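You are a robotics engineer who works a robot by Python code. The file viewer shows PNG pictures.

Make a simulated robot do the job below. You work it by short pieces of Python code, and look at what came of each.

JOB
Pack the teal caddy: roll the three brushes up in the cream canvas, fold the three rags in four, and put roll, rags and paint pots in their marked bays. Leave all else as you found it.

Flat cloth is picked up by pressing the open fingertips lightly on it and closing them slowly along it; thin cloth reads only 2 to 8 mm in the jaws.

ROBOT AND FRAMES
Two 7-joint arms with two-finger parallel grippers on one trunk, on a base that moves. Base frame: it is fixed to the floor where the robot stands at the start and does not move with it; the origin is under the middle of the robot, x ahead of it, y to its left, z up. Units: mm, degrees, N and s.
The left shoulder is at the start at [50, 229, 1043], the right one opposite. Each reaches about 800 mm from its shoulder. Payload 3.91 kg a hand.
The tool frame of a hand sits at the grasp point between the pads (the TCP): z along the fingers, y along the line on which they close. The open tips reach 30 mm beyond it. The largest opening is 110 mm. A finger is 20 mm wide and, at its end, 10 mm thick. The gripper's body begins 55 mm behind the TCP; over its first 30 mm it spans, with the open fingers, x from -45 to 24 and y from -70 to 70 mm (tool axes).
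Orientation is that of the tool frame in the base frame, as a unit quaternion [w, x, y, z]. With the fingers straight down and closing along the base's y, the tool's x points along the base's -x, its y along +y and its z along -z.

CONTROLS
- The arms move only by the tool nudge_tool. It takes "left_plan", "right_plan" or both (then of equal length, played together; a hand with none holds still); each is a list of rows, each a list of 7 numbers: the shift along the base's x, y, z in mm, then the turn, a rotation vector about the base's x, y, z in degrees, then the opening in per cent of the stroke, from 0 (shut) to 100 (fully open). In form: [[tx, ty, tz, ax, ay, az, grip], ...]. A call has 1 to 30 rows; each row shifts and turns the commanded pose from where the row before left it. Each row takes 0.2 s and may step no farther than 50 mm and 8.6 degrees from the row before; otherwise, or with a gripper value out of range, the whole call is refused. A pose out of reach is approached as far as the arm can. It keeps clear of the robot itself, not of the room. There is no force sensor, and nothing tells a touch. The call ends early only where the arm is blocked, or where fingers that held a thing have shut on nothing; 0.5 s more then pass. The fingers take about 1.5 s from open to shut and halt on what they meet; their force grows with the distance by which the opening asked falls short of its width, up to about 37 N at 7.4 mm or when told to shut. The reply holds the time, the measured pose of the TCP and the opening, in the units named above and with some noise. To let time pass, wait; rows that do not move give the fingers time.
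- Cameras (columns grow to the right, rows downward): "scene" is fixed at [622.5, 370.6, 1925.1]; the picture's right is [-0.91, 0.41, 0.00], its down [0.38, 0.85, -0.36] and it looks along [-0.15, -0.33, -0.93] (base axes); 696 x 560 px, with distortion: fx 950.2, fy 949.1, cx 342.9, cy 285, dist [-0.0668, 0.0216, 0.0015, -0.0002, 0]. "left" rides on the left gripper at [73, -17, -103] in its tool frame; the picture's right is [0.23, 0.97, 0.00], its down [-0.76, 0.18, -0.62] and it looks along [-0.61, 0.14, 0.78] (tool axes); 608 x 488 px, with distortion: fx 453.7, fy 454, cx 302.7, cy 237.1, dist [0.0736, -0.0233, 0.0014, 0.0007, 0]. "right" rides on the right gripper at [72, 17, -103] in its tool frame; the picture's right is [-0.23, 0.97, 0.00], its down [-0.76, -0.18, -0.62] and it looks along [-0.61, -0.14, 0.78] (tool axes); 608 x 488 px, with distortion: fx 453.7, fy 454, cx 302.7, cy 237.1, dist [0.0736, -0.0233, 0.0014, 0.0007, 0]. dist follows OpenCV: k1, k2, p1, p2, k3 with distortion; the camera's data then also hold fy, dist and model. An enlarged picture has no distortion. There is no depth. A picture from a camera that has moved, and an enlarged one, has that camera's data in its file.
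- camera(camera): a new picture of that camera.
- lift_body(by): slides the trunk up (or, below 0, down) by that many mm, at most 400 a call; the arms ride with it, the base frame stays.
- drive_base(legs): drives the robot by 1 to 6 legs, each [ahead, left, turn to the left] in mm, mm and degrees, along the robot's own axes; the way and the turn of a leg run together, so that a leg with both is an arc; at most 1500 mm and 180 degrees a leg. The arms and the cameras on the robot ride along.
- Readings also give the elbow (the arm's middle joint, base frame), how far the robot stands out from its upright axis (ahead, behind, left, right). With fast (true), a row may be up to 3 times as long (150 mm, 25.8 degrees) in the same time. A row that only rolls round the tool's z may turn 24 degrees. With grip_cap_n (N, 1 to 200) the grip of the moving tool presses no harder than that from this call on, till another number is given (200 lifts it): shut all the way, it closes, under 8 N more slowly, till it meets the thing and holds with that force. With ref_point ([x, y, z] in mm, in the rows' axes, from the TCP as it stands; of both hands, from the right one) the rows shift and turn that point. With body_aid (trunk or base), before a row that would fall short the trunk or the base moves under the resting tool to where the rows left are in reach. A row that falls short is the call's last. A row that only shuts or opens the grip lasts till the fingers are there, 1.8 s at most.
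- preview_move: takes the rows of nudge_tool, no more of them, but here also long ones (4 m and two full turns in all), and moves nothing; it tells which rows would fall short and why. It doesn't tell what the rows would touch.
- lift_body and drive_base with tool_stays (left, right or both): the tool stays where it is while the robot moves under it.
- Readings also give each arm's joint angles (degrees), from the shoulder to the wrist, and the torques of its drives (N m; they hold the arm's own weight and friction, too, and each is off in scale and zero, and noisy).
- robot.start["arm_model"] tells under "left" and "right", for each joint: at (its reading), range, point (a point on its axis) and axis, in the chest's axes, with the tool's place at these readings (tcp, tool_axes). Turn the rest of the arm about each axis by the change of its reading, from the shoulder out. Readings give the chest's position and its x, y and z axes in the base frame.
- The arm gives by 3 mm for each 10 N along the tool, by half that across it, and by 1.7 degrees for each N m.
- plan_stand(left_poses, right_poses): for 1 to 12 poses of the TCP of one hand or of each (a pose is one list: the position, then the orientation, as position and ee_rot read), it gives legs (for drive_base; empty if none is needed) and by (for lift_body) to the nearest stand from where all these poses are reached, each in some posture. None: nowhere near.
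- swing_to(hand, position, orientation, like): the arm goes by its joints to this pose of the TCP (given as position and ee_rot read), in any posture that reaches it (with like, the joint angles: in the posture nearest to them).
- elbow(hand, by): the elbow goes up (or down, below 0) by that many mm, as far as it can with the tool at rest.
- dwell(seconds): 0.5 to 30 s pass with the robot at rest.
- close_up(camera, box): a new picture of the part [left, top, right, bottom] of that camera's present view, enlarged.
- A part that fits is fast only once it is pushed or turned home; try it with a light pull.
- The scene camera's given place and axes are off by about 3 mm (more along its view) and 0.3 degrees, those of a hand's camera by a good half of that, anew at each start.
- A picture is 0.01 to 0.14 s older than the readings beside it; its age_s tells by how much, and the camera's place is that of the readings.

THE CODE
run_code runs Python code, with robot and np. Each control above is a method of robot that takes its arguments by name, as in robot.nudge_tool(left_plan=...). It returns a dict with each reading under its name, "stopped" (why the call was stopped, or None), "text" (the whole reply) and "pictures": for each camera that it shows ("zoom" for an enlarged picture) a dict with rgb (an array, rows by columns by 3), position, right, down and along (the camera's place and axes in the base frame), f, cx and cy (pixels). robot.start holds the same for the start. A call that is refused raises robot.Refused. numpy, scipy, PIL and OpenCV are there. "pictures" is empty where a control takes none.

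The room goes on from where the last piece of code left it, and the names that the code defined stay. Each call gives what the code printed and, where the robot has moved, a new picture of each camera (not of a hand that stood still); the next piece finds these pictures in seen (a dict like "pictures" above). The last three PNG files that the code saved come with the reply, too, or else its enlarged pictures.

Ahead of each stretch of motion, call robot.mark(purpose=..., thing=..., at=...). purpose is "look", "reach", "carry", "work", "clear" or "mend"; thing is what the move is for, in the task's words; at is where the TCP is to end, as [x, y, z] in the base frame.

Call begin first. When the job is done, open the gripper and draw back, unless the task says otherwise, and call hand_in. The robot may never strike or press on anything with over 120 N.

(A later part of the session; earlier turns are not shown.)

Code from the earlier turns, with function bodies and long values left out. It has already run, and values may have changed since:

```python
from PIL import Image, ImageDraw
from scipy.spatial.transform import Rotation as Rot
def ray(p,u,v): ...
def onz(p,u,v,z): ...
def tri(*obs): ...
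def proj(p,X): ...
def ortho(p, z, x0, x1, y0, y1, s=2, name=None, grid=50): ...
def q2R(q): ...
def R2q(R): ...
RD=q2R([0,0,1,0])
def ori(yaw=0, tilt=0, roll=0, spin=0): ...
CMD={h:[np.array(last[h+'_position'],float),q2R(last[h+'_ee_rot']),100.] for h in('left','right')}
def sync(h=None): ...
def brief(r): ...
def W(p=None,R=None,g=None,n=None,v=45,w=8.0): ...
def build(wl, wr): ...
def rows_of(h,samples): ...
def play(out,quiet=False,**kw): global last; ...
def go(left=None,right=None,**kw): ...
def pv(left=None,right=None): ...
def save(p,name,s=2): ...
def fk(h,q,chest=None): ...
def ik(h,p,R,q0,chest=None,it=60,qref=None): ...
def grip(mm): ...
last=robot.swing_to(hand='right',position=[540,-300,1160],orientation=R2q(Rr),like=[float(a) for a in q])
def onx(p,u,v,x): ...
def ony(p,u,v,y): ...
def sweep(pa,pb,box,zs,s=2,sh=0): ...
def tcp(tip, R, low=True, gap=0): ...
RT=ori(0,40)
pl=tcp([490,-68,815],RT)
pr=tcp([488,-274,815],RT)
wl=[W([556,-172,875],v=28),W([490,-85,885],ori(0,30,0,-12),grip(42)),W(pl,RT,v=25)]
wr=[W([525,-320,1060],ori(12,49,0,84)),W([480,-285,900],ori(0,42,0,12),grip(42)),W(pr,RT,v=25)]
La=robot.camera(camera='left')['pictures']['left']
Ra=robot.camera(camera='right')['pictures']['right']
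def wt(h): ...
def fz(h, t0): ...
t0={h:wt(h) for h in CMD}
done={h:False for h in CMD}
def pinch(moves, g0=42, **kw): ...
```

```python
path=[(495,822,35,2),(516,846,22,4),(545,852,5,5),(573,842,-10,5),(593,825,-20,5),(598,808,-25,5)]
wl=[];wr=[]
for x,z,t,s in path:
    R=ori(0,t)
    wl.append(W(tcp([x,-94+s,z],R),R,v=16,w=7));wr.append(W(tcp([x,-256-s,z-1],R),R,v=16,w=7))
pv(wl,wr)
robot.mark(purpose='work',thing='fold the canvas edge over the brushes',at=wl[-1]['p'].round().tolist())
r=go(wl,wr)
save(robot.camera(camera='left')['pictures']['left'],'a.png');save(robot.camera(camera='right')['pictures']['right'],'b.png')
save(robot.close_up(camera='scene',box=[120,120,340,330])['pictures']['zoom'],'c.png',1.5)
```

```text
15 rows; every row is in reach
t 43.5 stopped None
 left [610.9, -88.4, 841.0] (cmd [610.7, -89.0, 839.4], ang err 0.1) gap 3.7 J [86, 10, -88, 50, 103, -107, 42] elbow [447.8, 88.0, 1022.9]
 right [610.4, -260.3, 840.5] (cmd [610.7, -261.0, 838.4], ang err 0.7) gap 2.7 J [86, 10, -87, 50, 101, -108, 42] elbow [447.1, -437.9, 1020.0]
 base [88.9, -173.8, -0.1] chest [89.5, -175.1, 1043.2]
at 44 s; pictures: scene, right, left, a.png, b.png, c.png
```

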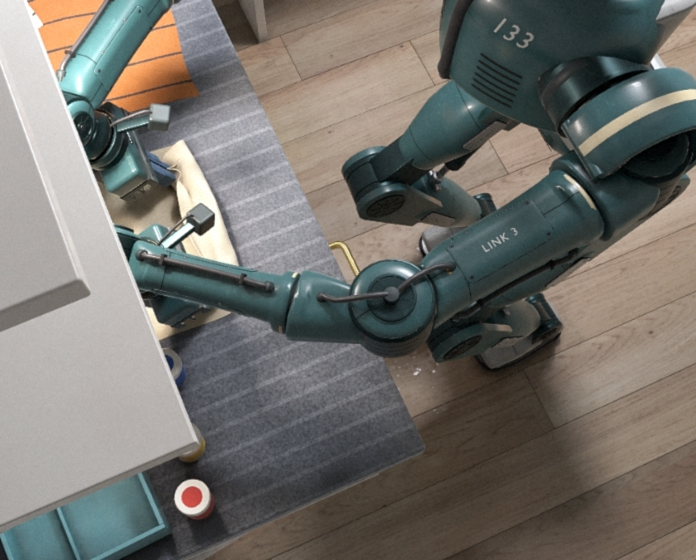

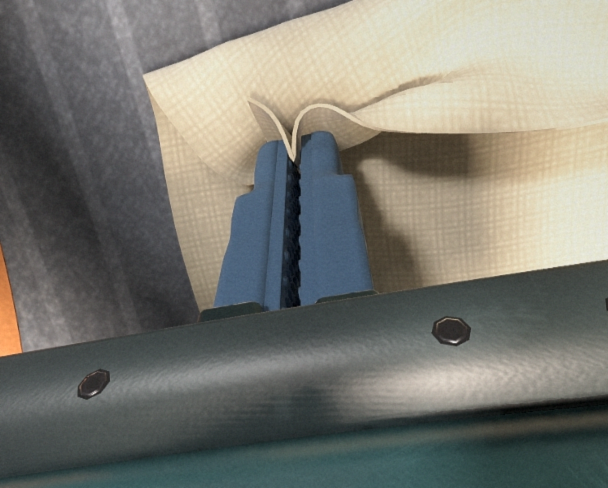

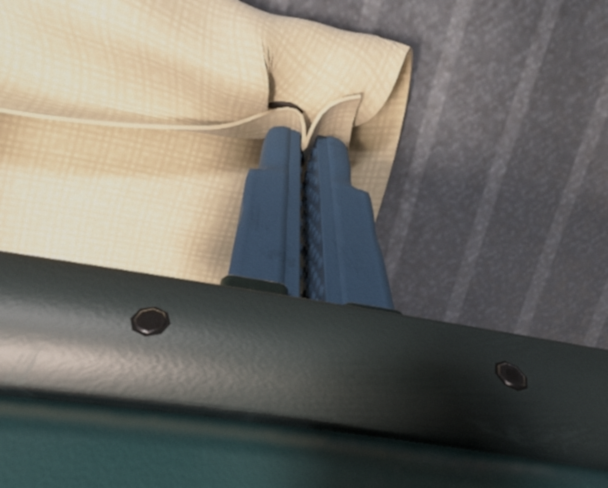

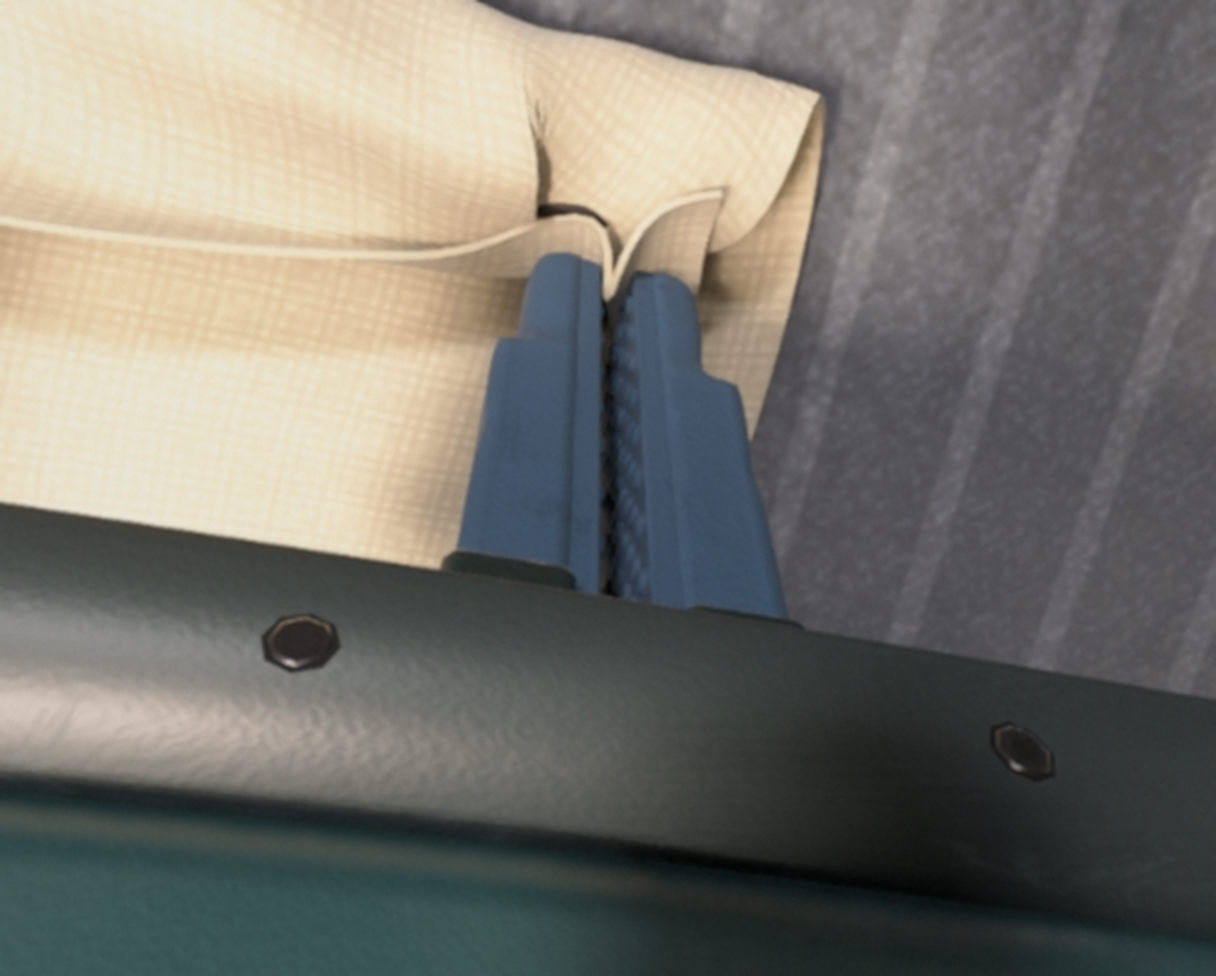

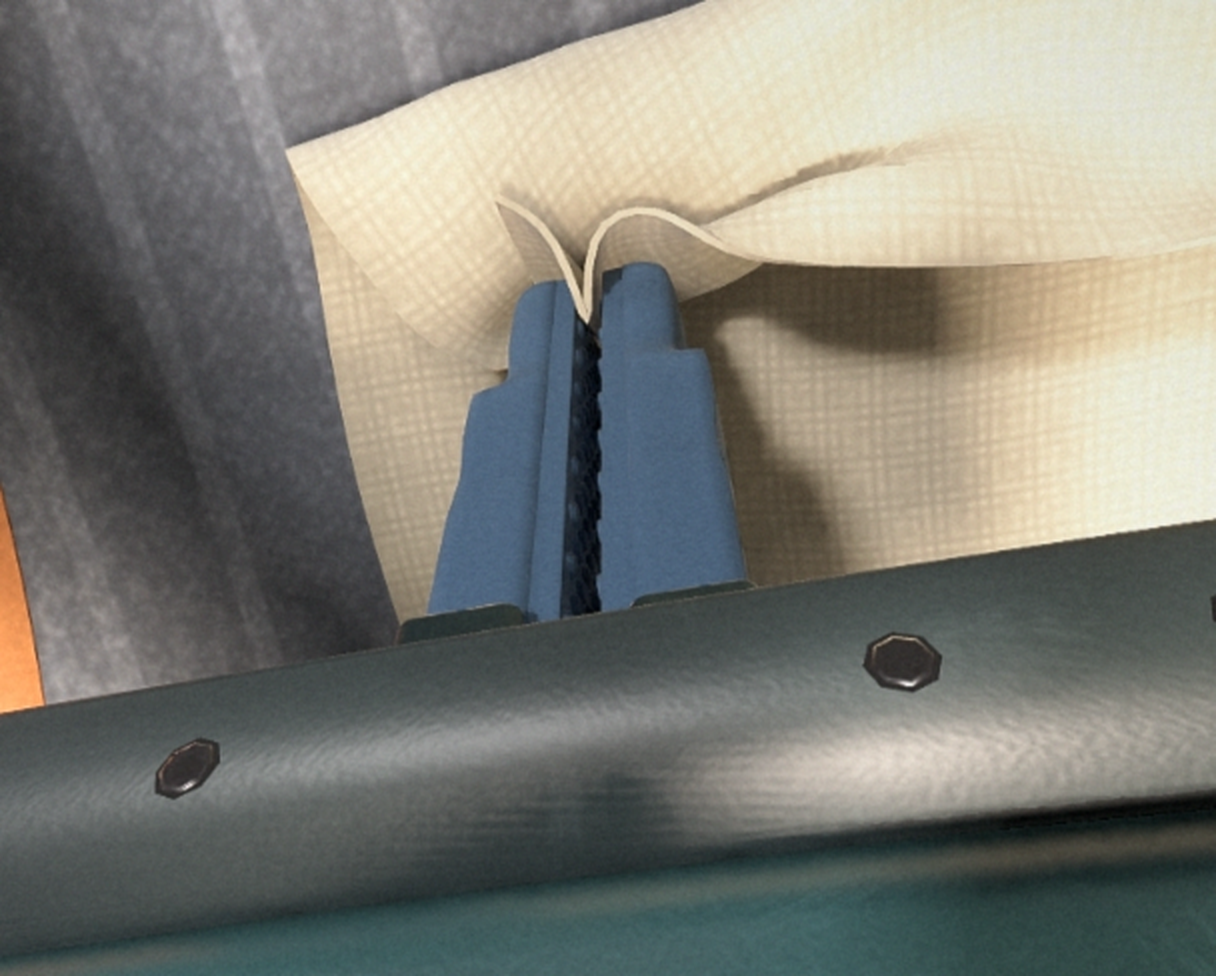

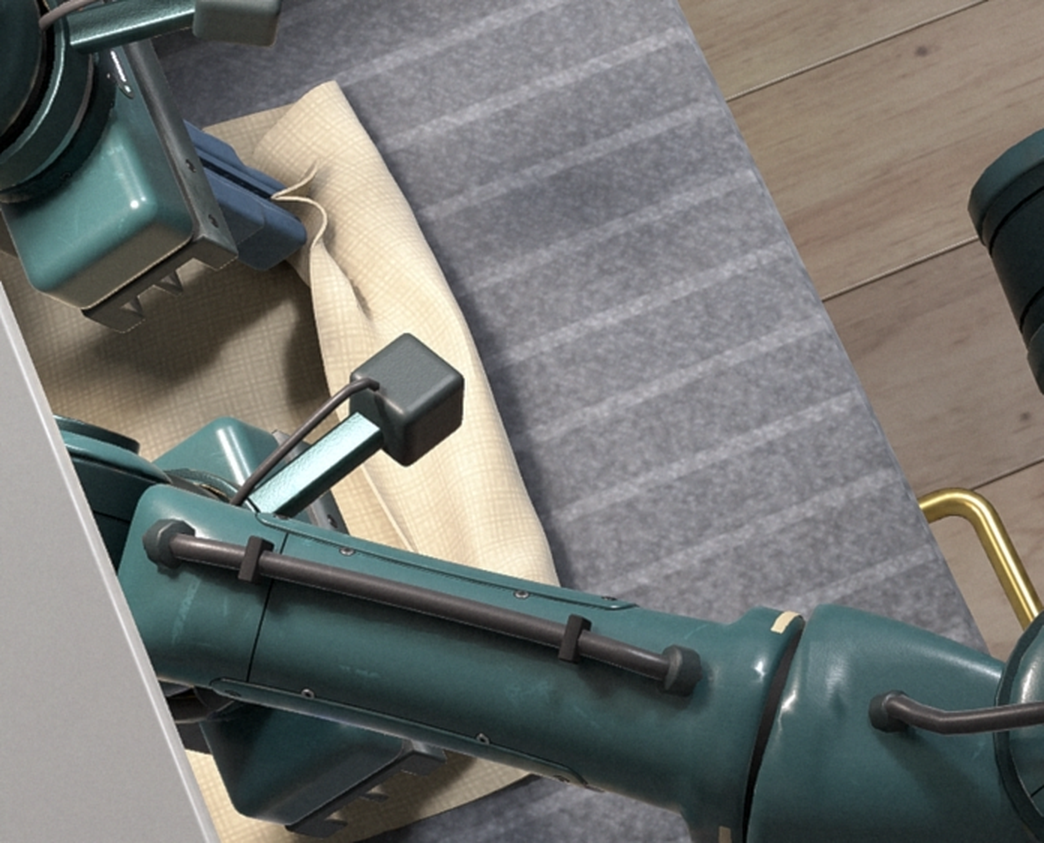

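```python
def cone(h,tilt,lean):
    s=1 if h=='left' else -1
    return Rot.from_euler('y',-tilt,degrees=True)*Rot.from_euler('x',-s*lean,degrees=True)*Rot.from_euler('z',-s*90,degrees=True)*RD
def ctcp(C,R,d=15): return np.array(C,float)-d*R.apply([0,0,1])
for lean in(35,45):
  for cx,cz in((520,930),(550,930)):
    q=np.array([90,35,-95,110,90,-80,-20.]);print('lean',lean,cx,cz)
    for seq in((0,30,60,90,105),(0,-30,-60,-80,-90,-100)):
        q=np.array([90,35,-95,110,90,-60,-20.])
        for t in seq:
            R=cone('left',t,lean);q,e,pts=ik('left',ctcp([cx,-125,cz],R),R,q)
            if abs(t)>=60:print('  ',t,q.round(),round(e,1),'elb',pts[3].round(),'wr',pts[5].round())
```

```text
lean 35 520 930
   60 [ 86.  53. -93. 140.  23. -51.   1.] 0.2 elb [ 340.  291. 1027.] wr [ 374.   -7. 1014.]
   90 [ 67.  53. -95. 140. -30. -53.   5.] 0.0 elb [324. 290. 962.] wr [352.  -7. 930.]
   105 [ 59.  52. -95. 134. -56. -53.  11.] 0.0 elb [316. 286. 936.] wr [358.  -7. 887.]
   -60 [ 85.  26. -87.  67. 151. -99. -23.] 0.0 elb [ 425.  173. 1019.] wr [ 665.   -8. 1014.]
   -80 [  78.   21.  -84.   57.  160. -109.  -13.] 0.3 elb [430. 148. 985.] wr [686.  -8. 959.]
   -90 [  73.   19.  -77.   53.  161. -112.   -5.] 0.1 elb [426. 138. 958.] wr [688.  -8. 930.]
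   -100 [  67.   18.  -70.   52.  162. -113.    5.] 4.3 elb [419. 131. 931.] wr [684.  -7. 901.]
lean 35 550 930
   60 [ 86.  52. -92. 134.  26. -47.  -3.] 0.1 elb [ 344.  287. 1027.] wr [ 405.   -7. 1014.]
   90 [ 65.  52. -90. 134. -28. -48.   5.] 0.2 elb [326. 287. 957.] wr [382.  -7. 930.]
   105 [ 57.  51. -89. 129. -55. -47.  12.] 0.0 elb [316. 282. 928.] wr [388.  -7. 887.]
   -60 [  86.   21.  -87.   55.  150. -105.  -26.] 0.0 elb [ 436.  144. 1021.] wr [ 695.   -8. 1014.]
   -80 [  81.   15.  -88.   43.  162. -113.  -17.] 8.8 elb [440. 116. 997.] wr [713.  -6. 960.]
   -90 [  76.   14.  -80.   41.  162. -113.   -8.] 22.6 elb [436. 111. 971.] wr [712.  -4. 932.]
   -100 [  70.   13.  -72.   40.  162. -113.    3.] 29.8 elb [430. 106. 945.] wr [707.  -3. 903.]
lean 45 520 930
   60 [ 77.  59. -85. 137.  29. -35. -11.] 0.1 elb [ 312.  309. 1004.] wr [ 394.   20. 1002.]
   90 [ 51.  58. -75. 136. -25. -31.  -3.] 0.3 elb [283. 306. 932.] wr [375.  20. 930.]
   105 [ 36.  54. -65. 132. -56. -25.   6.] 0.1 elb [260. 296. 890.] wr [380.  20. 893.]
   -60 [ 82.  33. -85.  75. 153. -89. -23.] 0.1 elb [ 409.  205. 1009.] wr [ 645.   20. 1002.]
   -80 [ 75.  29. -81.  67. 160. -97. -11.] 0.1 elb [413. 186. 975.] wr [663.  20. 955.]
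   -90 [  70.   27.  -74.   64.  161. -100.   -3.] 0.0 elb [409. 177. 950.] wr [665.  20. 930.]
   -100 [  64.   25.  -68.   63.  161. -102.    7.] 0.0 elb [402. 169. 924.] wr [663.  20. 905.]
lean 45 550 930
   60 [ 77.  57. -85. 131.  34. -32. -16.] 0.0 elb [ 322.  302. 1004.] wr [ 424.   20. 1002.]
   90 [ 49.  55. -70. 131. -20. -26.  -7.] 0.2 elb [290. 298. 923.] wr [405.  20. 930.]
   105 [ 32.  50. -56. 126. -49. -17.  -1.] 0.2 elb [261. 280. 867.] wr [410.  20. 893.]
   -60 [ 83.  28. -84.  64. 152. -94. -25.] 0.2 elb [ 421.  180. 1008.] wr [ 675.   20. 1003.]
   -80 [  76.   23.  -80.   54.  159. -103.  -12.] 0.1 elb [426. 156. 978.] wr [693.  20. 955.]
   -90 [  72.   21.  -74.   51.  160. -107.   -4.] 0.1 elb [423. 146. 956.] wr [695.  20. 930.]
   -100 [  67.   19.  -68.   49.  161. -108.    5.] 0.1 elb [418. 138. 934.] wr [693.  20. 905.]
at 44 s; pictures: none, as the robot has not moved
```

```python
robot.mark(purpose='clear',thing='canvas edge',at=[618,-89,875])
pL,pR=CMD['left'][0].copy(),CMD['right'][0].copy()
r=go([W(g=grip(26))],[W(g=grip(26))],quiet=True)
r=go([W(pL+[8,0,8],ori(0,-22),v=10),W(pL+[2,0,45],ori(0,-10),v=20)],[W(pR+[8,0,8],ori(0,-22),v=10),W(pR+[2,0,45],ori(0,-10),v=20)],quiet=True)
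RLg=cone('left',0,20)
wl=[W([575,-85,905],ori(0,0,-8,-50),grip(50)),W([558,-140,895],RLg,grip(64))]
wr=[W([540,-300,925],ori(0,20,10,40),grip(50)),W([470,-300,925],cone('right',45,35),grip(64))]
robot.mark(purpose='reach',thing='canvas bundle with the brushes',at=[558,-140,895])
pv(wl,wr);r=go(wl,wr)
La=robot.camera(camera='left')['pictures']['left'];Ra=robot.camera(camera='right')['pictures']['right']
save(La,'a.png');save(Ra,'b.png')
save(robot.close_up(camera='scene',box=[120,120,340,330])['pictures']['zoom'],'c.png',1.5)
```

```text
16 rows; right hand would fall short: row 16 (row 16: joint 4 at its end (1 is at the shoulder); short by 8.0 mm and 7.0 degrees; the last pose is in reach with the trunk moved by 50.0 mm; with body_aid the robot looks for a place from which the rows are in reach)
t 49.5 stopped None
 left [558.0, -139.9, 895.1] (cmd [558.0, -140.0, 895.0], ang err 0.2) gap 62.6 J [85, 29, -77, 96, 94, -82, -24] elbow [420.0, 187.2, 1020.9]
 right [478.3, -299.9, 925.9] (cmd [470.0, -300.0, 925.0], ang err 6.9) gap 62.2 J [85, 68, -85, 144, 55, -50, -10] elbow [272.0, -685.0, 1034.1]
 base [88.9, -173.8, -0.1] chest [89.8, -175.4, 1043.1]
at 49 s; pictures: scene, right, left, a.png, b.png, c.png
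```

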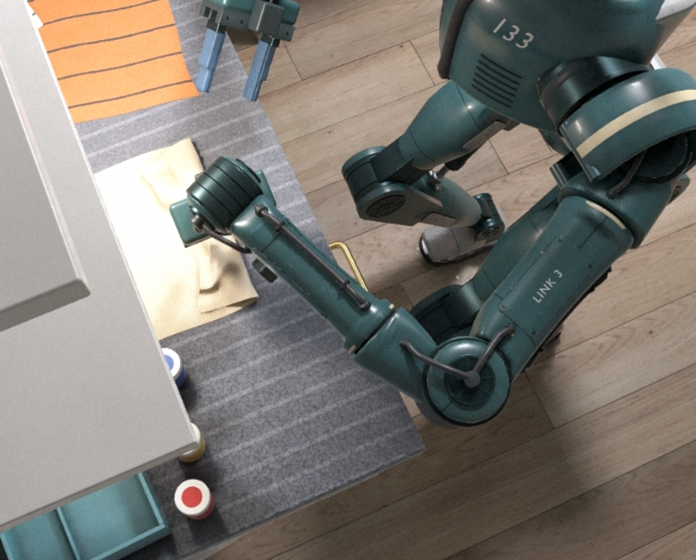

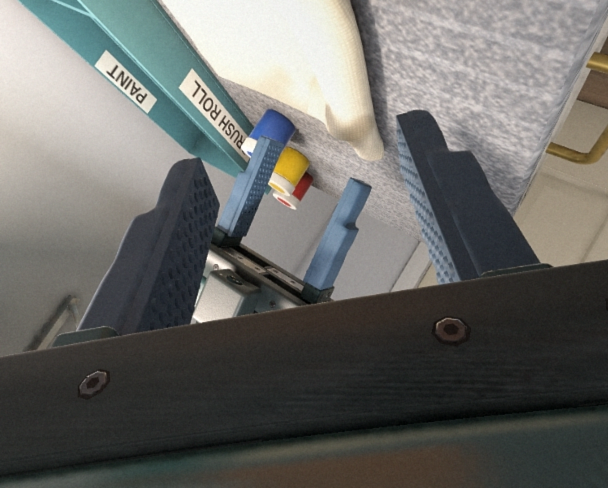

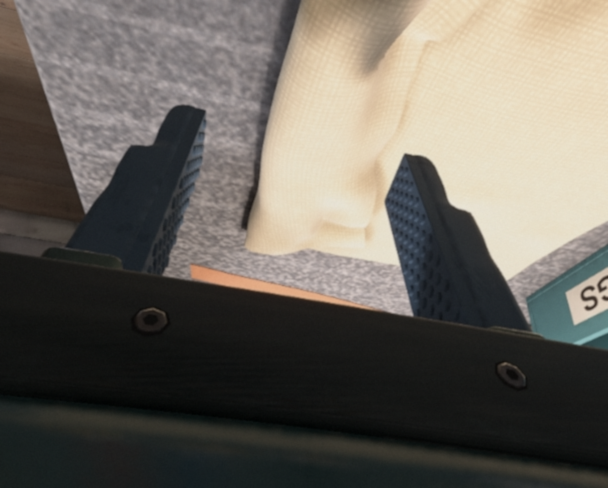

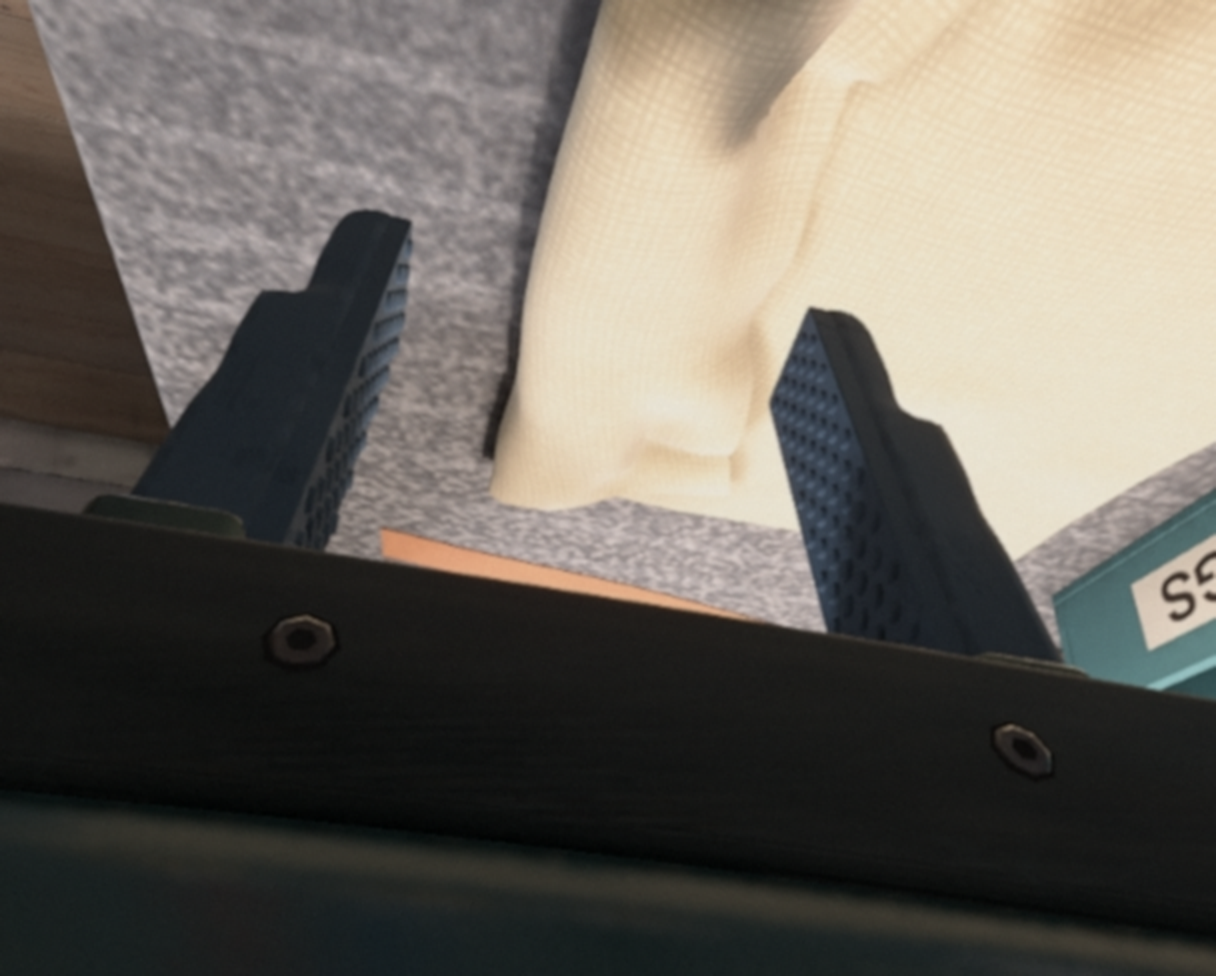

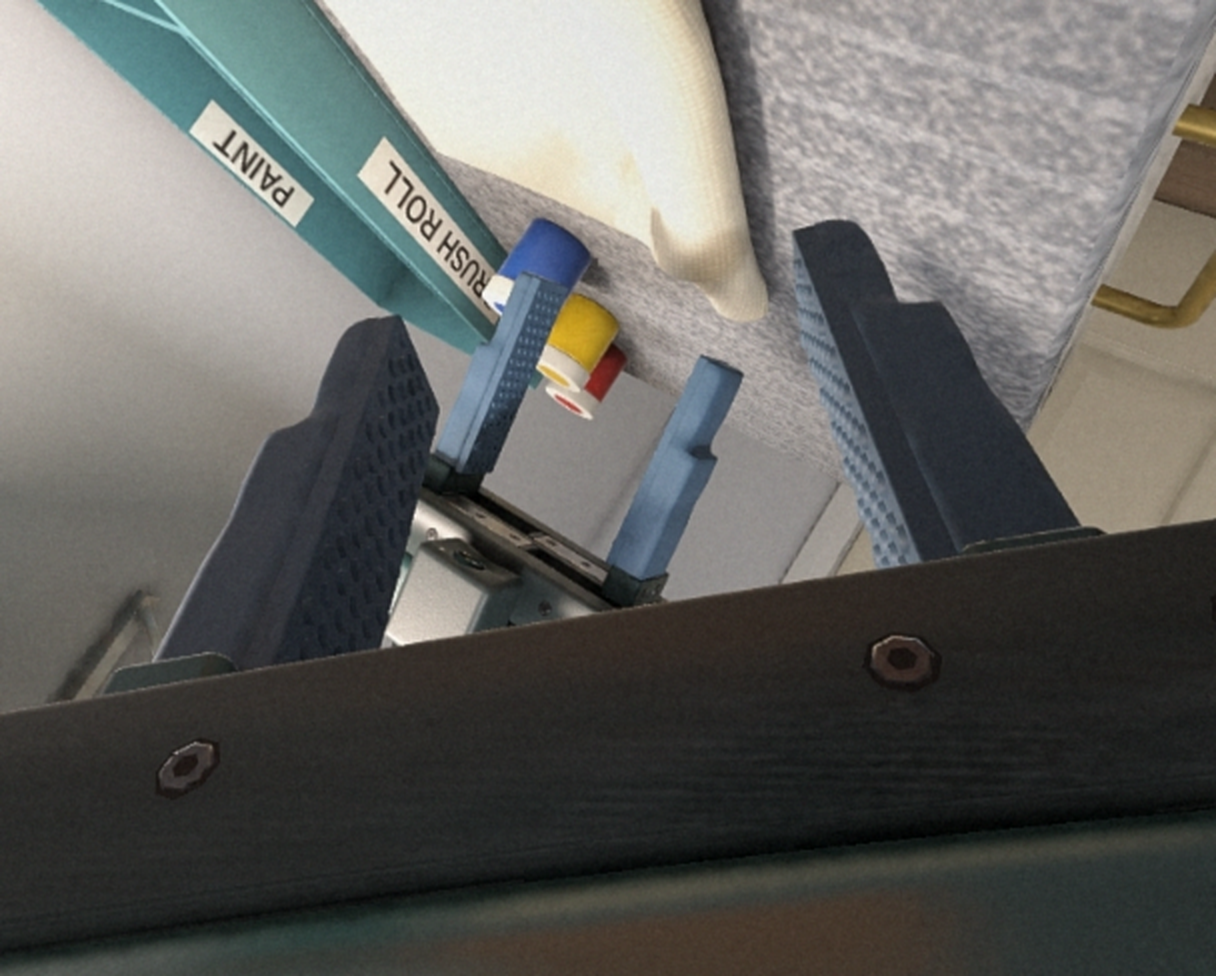

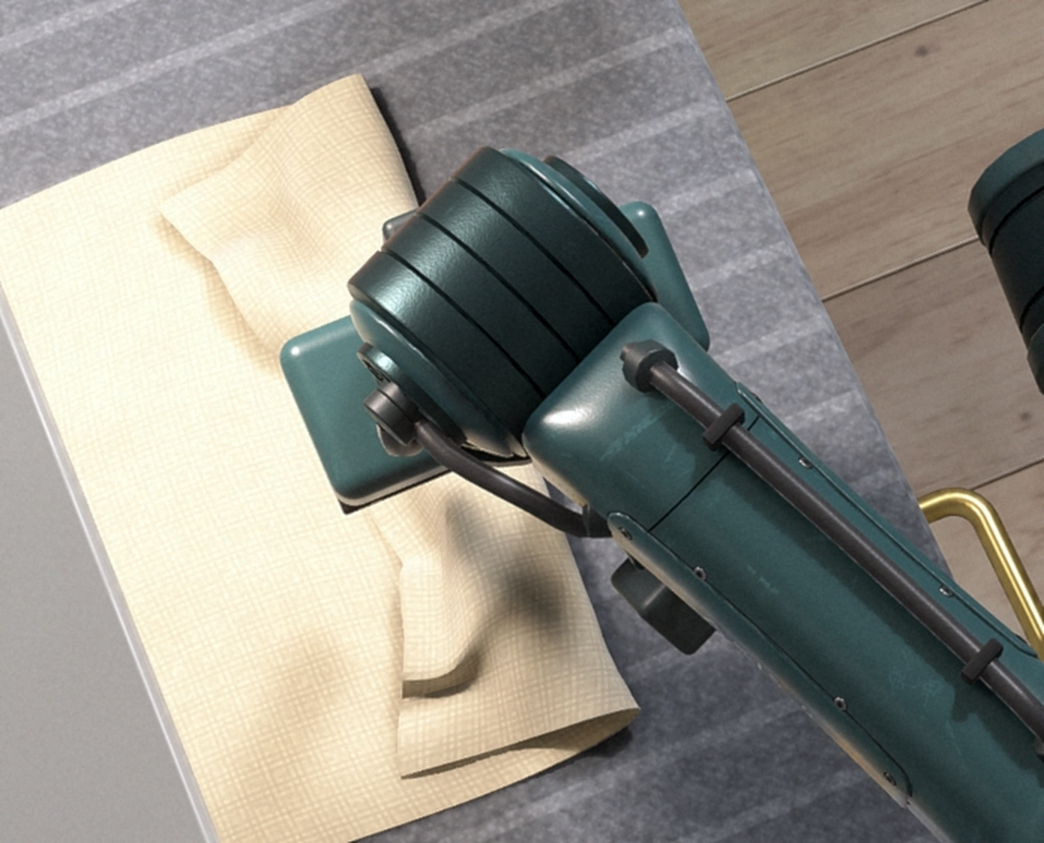

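```python
sync('right')
Zs=robot.close_up(camera='scene',box=[120,120,340,330])['pictures']['zoom']
a=ortho(Zs,812,500,680,-320,-20,s=4,grid=20)
from PIL import ImageOps
a.save('a.png')
def enh(im,lo=120,g=1.0):
    x=np.array(im.convert('L'),float);x=np.clip((x-lo)/(255-lo),0,1)**g*255;return Image.fromarray(x.astype('u1'))
z=robot.close_up(camera='right',box=[220,0,440,180])['pictures']['zoom'];Zr=z
enh(Image.fromarray(z['rgb']).rotate(180).resize((1216,976)),100).save('b.png')
z=robot.close_up(camera='left',box=[190,0,510,270])['pictures']['zoom'];Zl=z
enh(Image.fromarray(z['rgb']).rotate(180).resize((1216,976)),120).save('c.png')
```

```text
at 49 s; pictures: a.png, b.png, c.png
```

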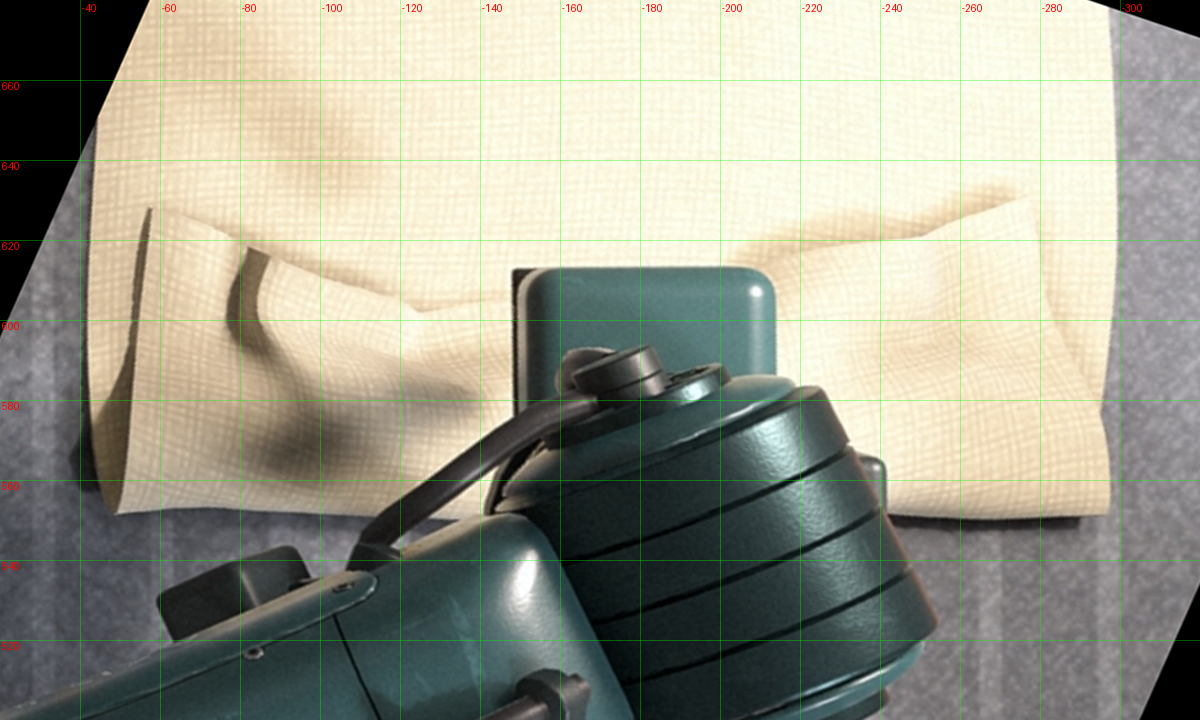

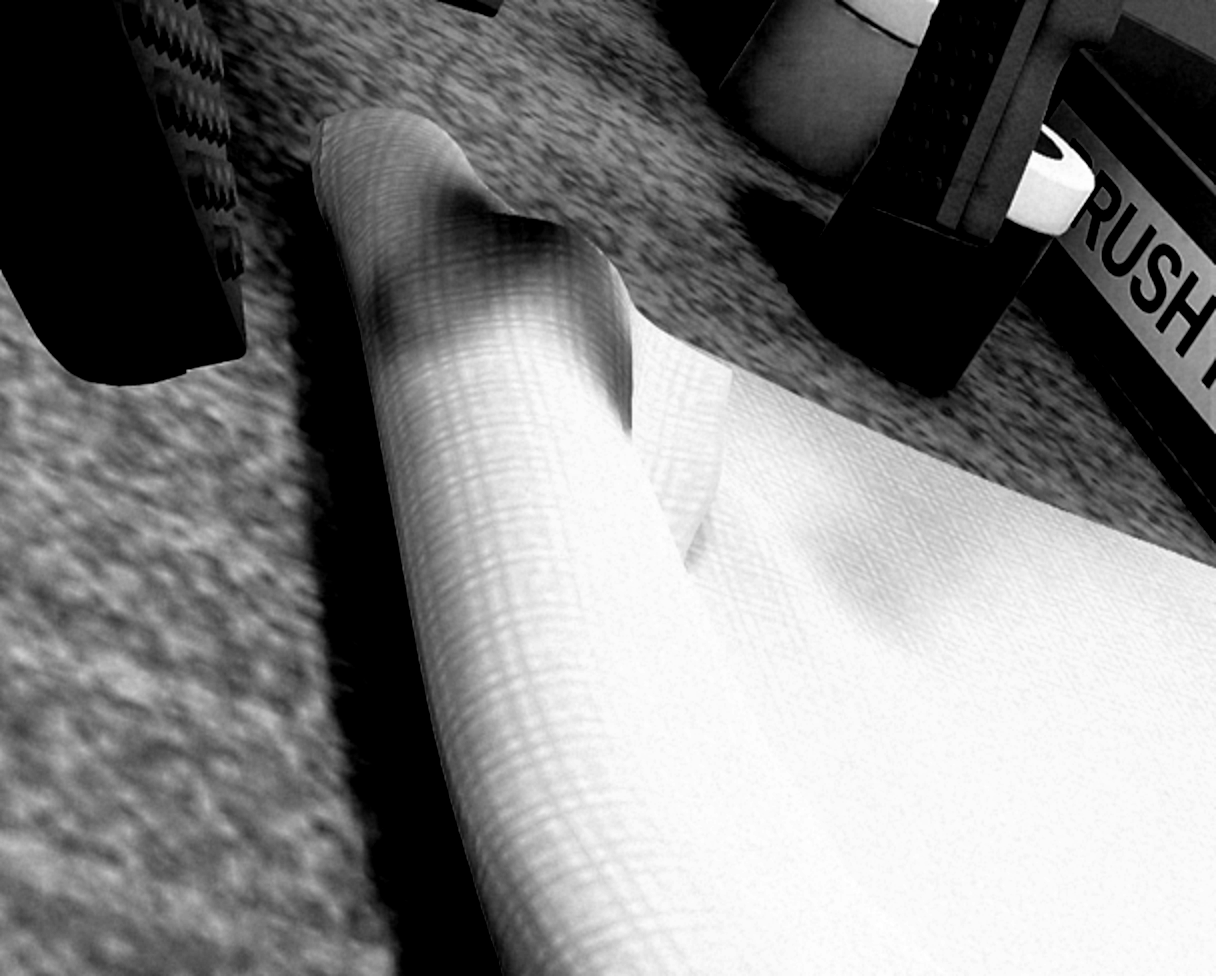

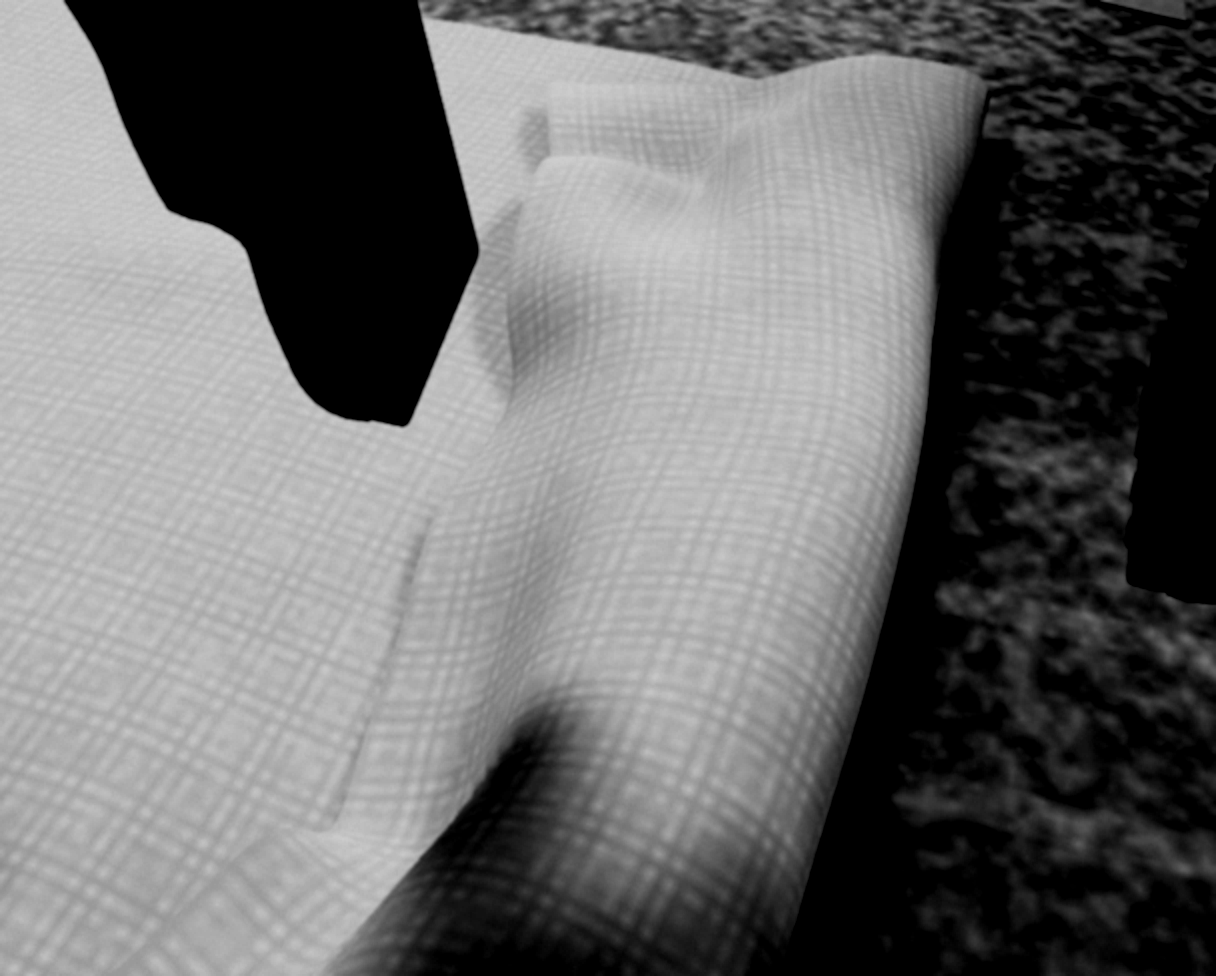

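```python
def gop(left=None,right=None,**kw):
    out=left if isinstance(left,dict) else build(left,right)
    r=pv(out)
    if 'every row is in reach' not in r['text']: print('NOT RUN');return None
    return play(out,**kw)
RLg=cone('left',0,10)
p=tcp([573,-166,803.5],RLg);print(p)
robot.mark(purpose='reach',thing='canvas bundle with the brushes',at=p.round().tolist())
r=go(left=[W(p+[-1,4,25],RLg,grip(68),v=25),W(p,v=12)],quiet=True)
La=robot.camera(camera='left')['pictures']['left'];save(La,'a.png')
p2=p+[-3,0,0]
r=play({'left':[(p+[-1,0,0],RLg,grip(58)),(p+[-2,0,0],RLg,grip(50)),(p2,RLg,grip(43)),(p2,RLg,0),(p2,RLg,0)]},grip_cap_n=25)
save(robot.camera(camera='left')['pictures']['left'],'b.png')
save(robot.close_up(camera='right',box=[160,0,460,240])['pictures']['zoom'],'c.png')
```

```text
[ 573.         -160.79055467  834.78071437]
t 54.1 stopped None
 left [569.9, -160.7, 835.9] (cmd [570.0, -160.8, 834.8], ang err 0.3) gap 25.8 J [84, 20, -86, 88, 88, -83, -22] elbow [437.1, 140.9, 1013.9]
 right [478.2, -299.9, 925.9] (cmd [478.3, -299.9, 925.9], ang err 0.1) gap 62.2 J [86, 68, -85, 144, 56, -50, -10] elbow [271.9, -685.0, 1033.1]
 base [88.9, -173.8, -0.1] chest [89.6, -175.1, 1041.7]
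at 54 s; pictures: scene, left, a.png, b.png, c.png
```

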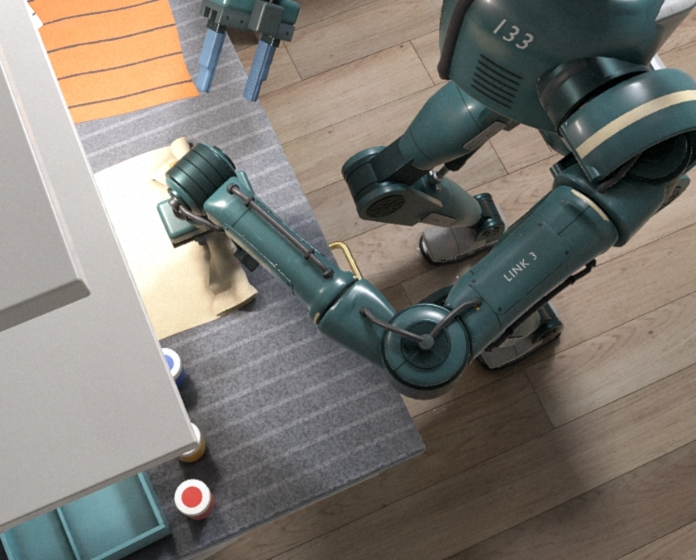

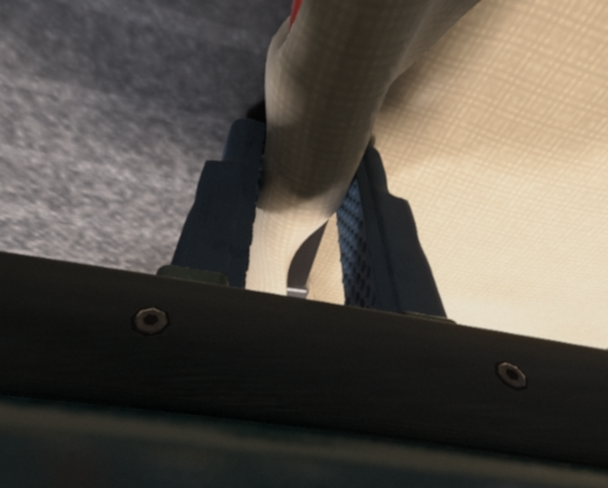

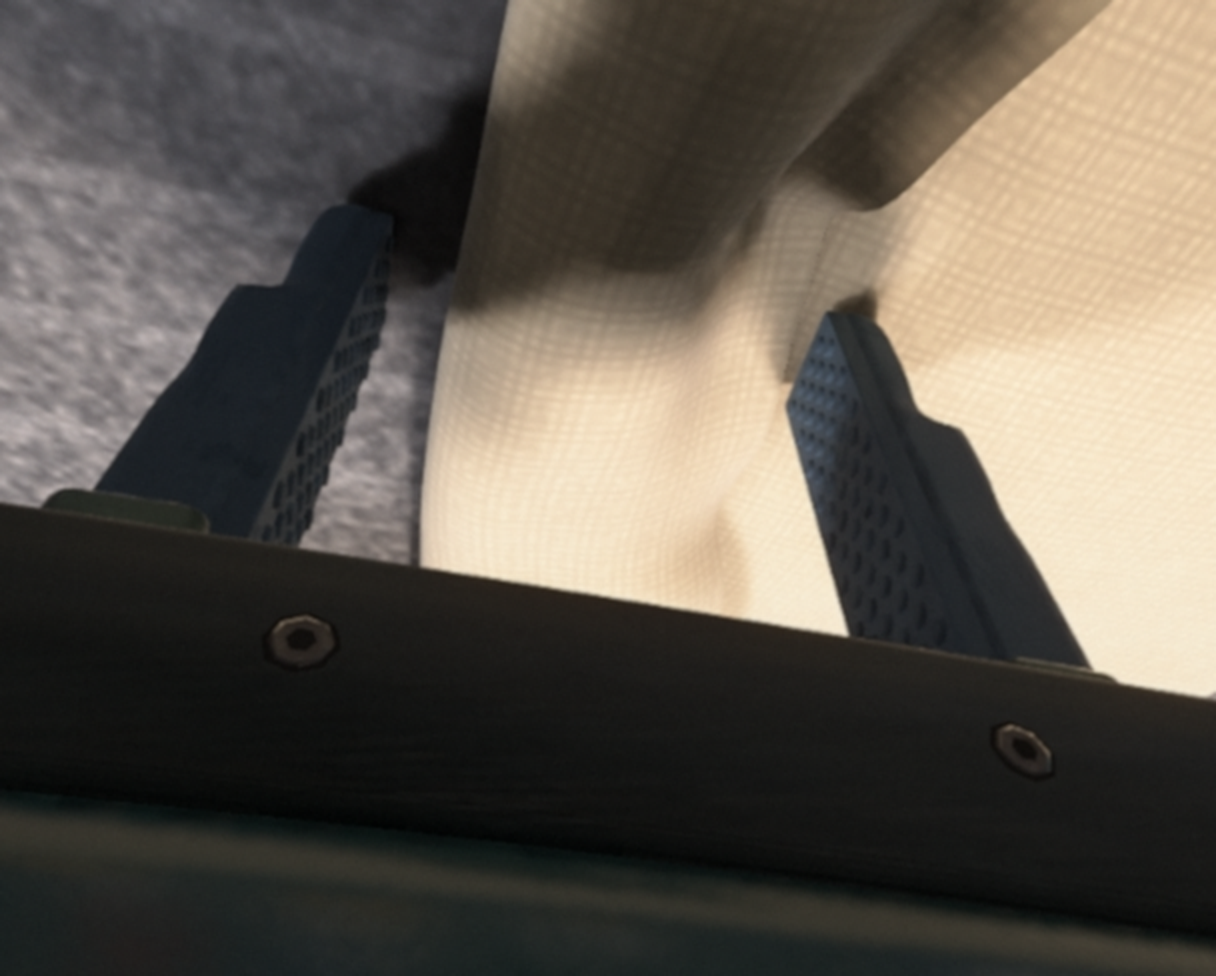

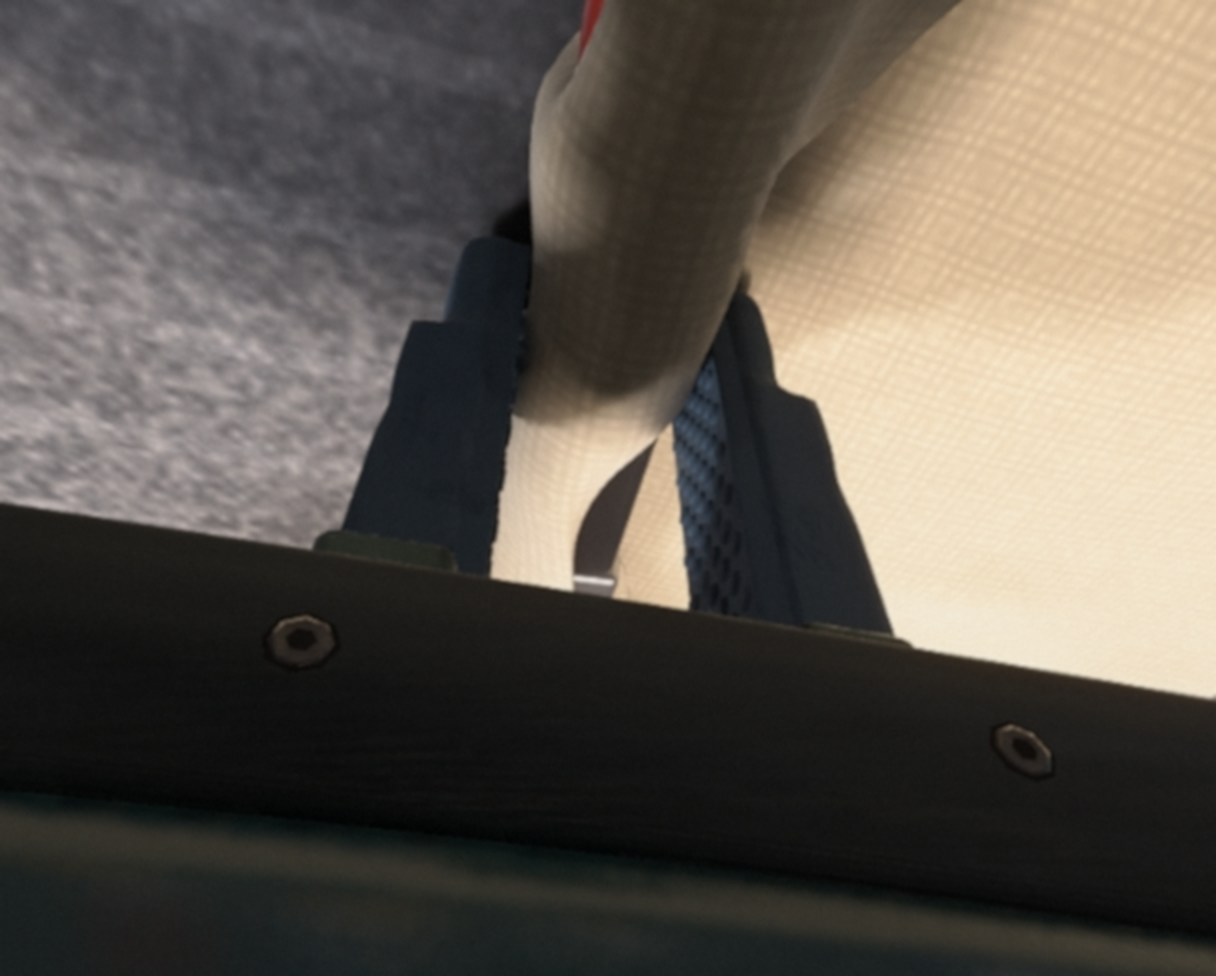

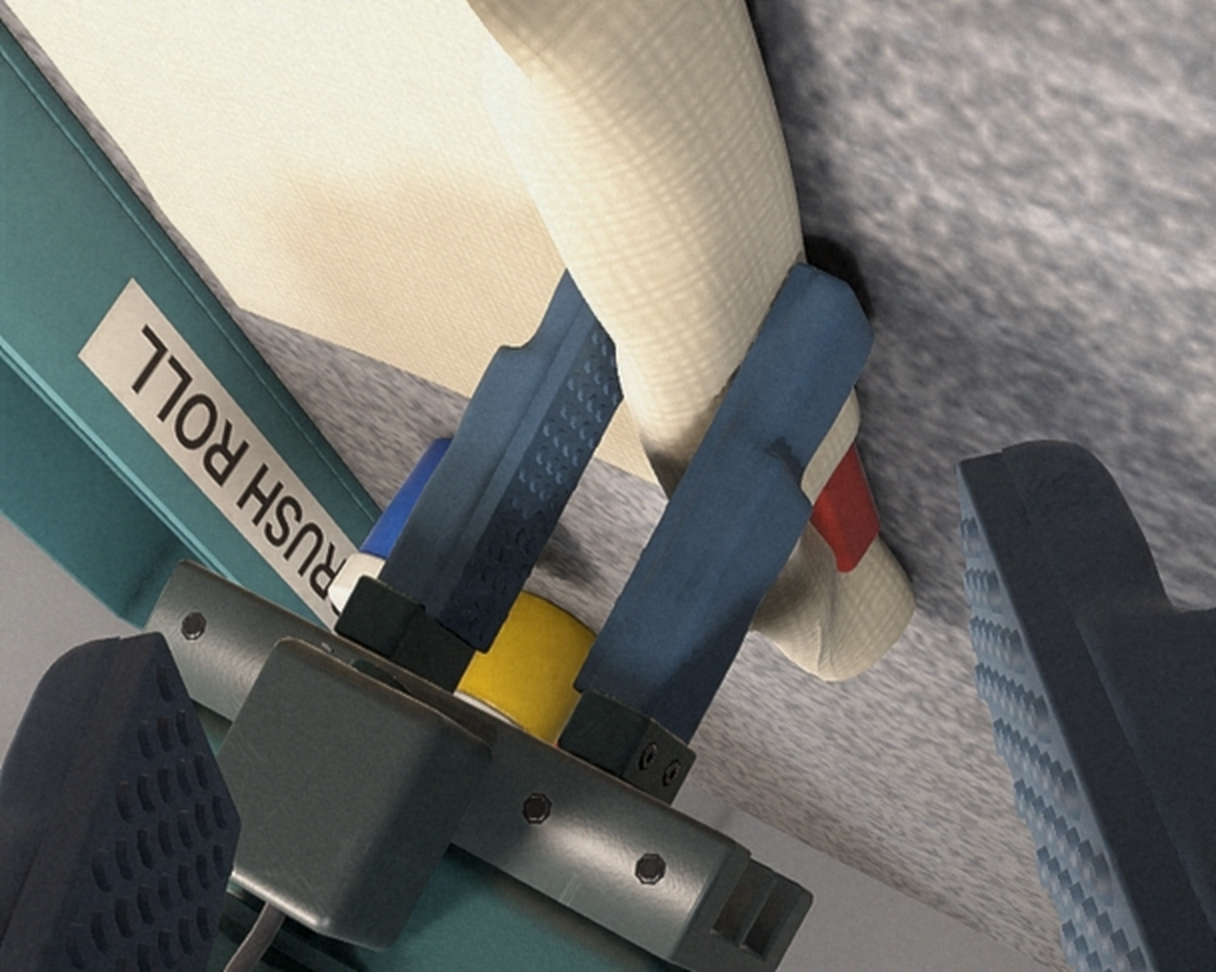

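```python
save(robot.close_up(camera='scene',box=[160,220,290,325])['pictures']['zoom'],'a.png',1.6)
save(robot.close_up(camera='scene',box=[130,120,250,215])['pictures']['zoom'],'b.png',1.6)
z=robot.close_up(camera='right',box=[320,75,420,175])['pictures']['zoom']
Image.fromarray(z['rgb']).rotate(180).resize((1216,976)).save('c.png')
print(last['left_joint torques'])
```

```text
[14.7, 0.14, 4.14, -0.48, 0.04, 0.15, -0.09]
at 54 s; pictures: a.png, b.png, c.png
```

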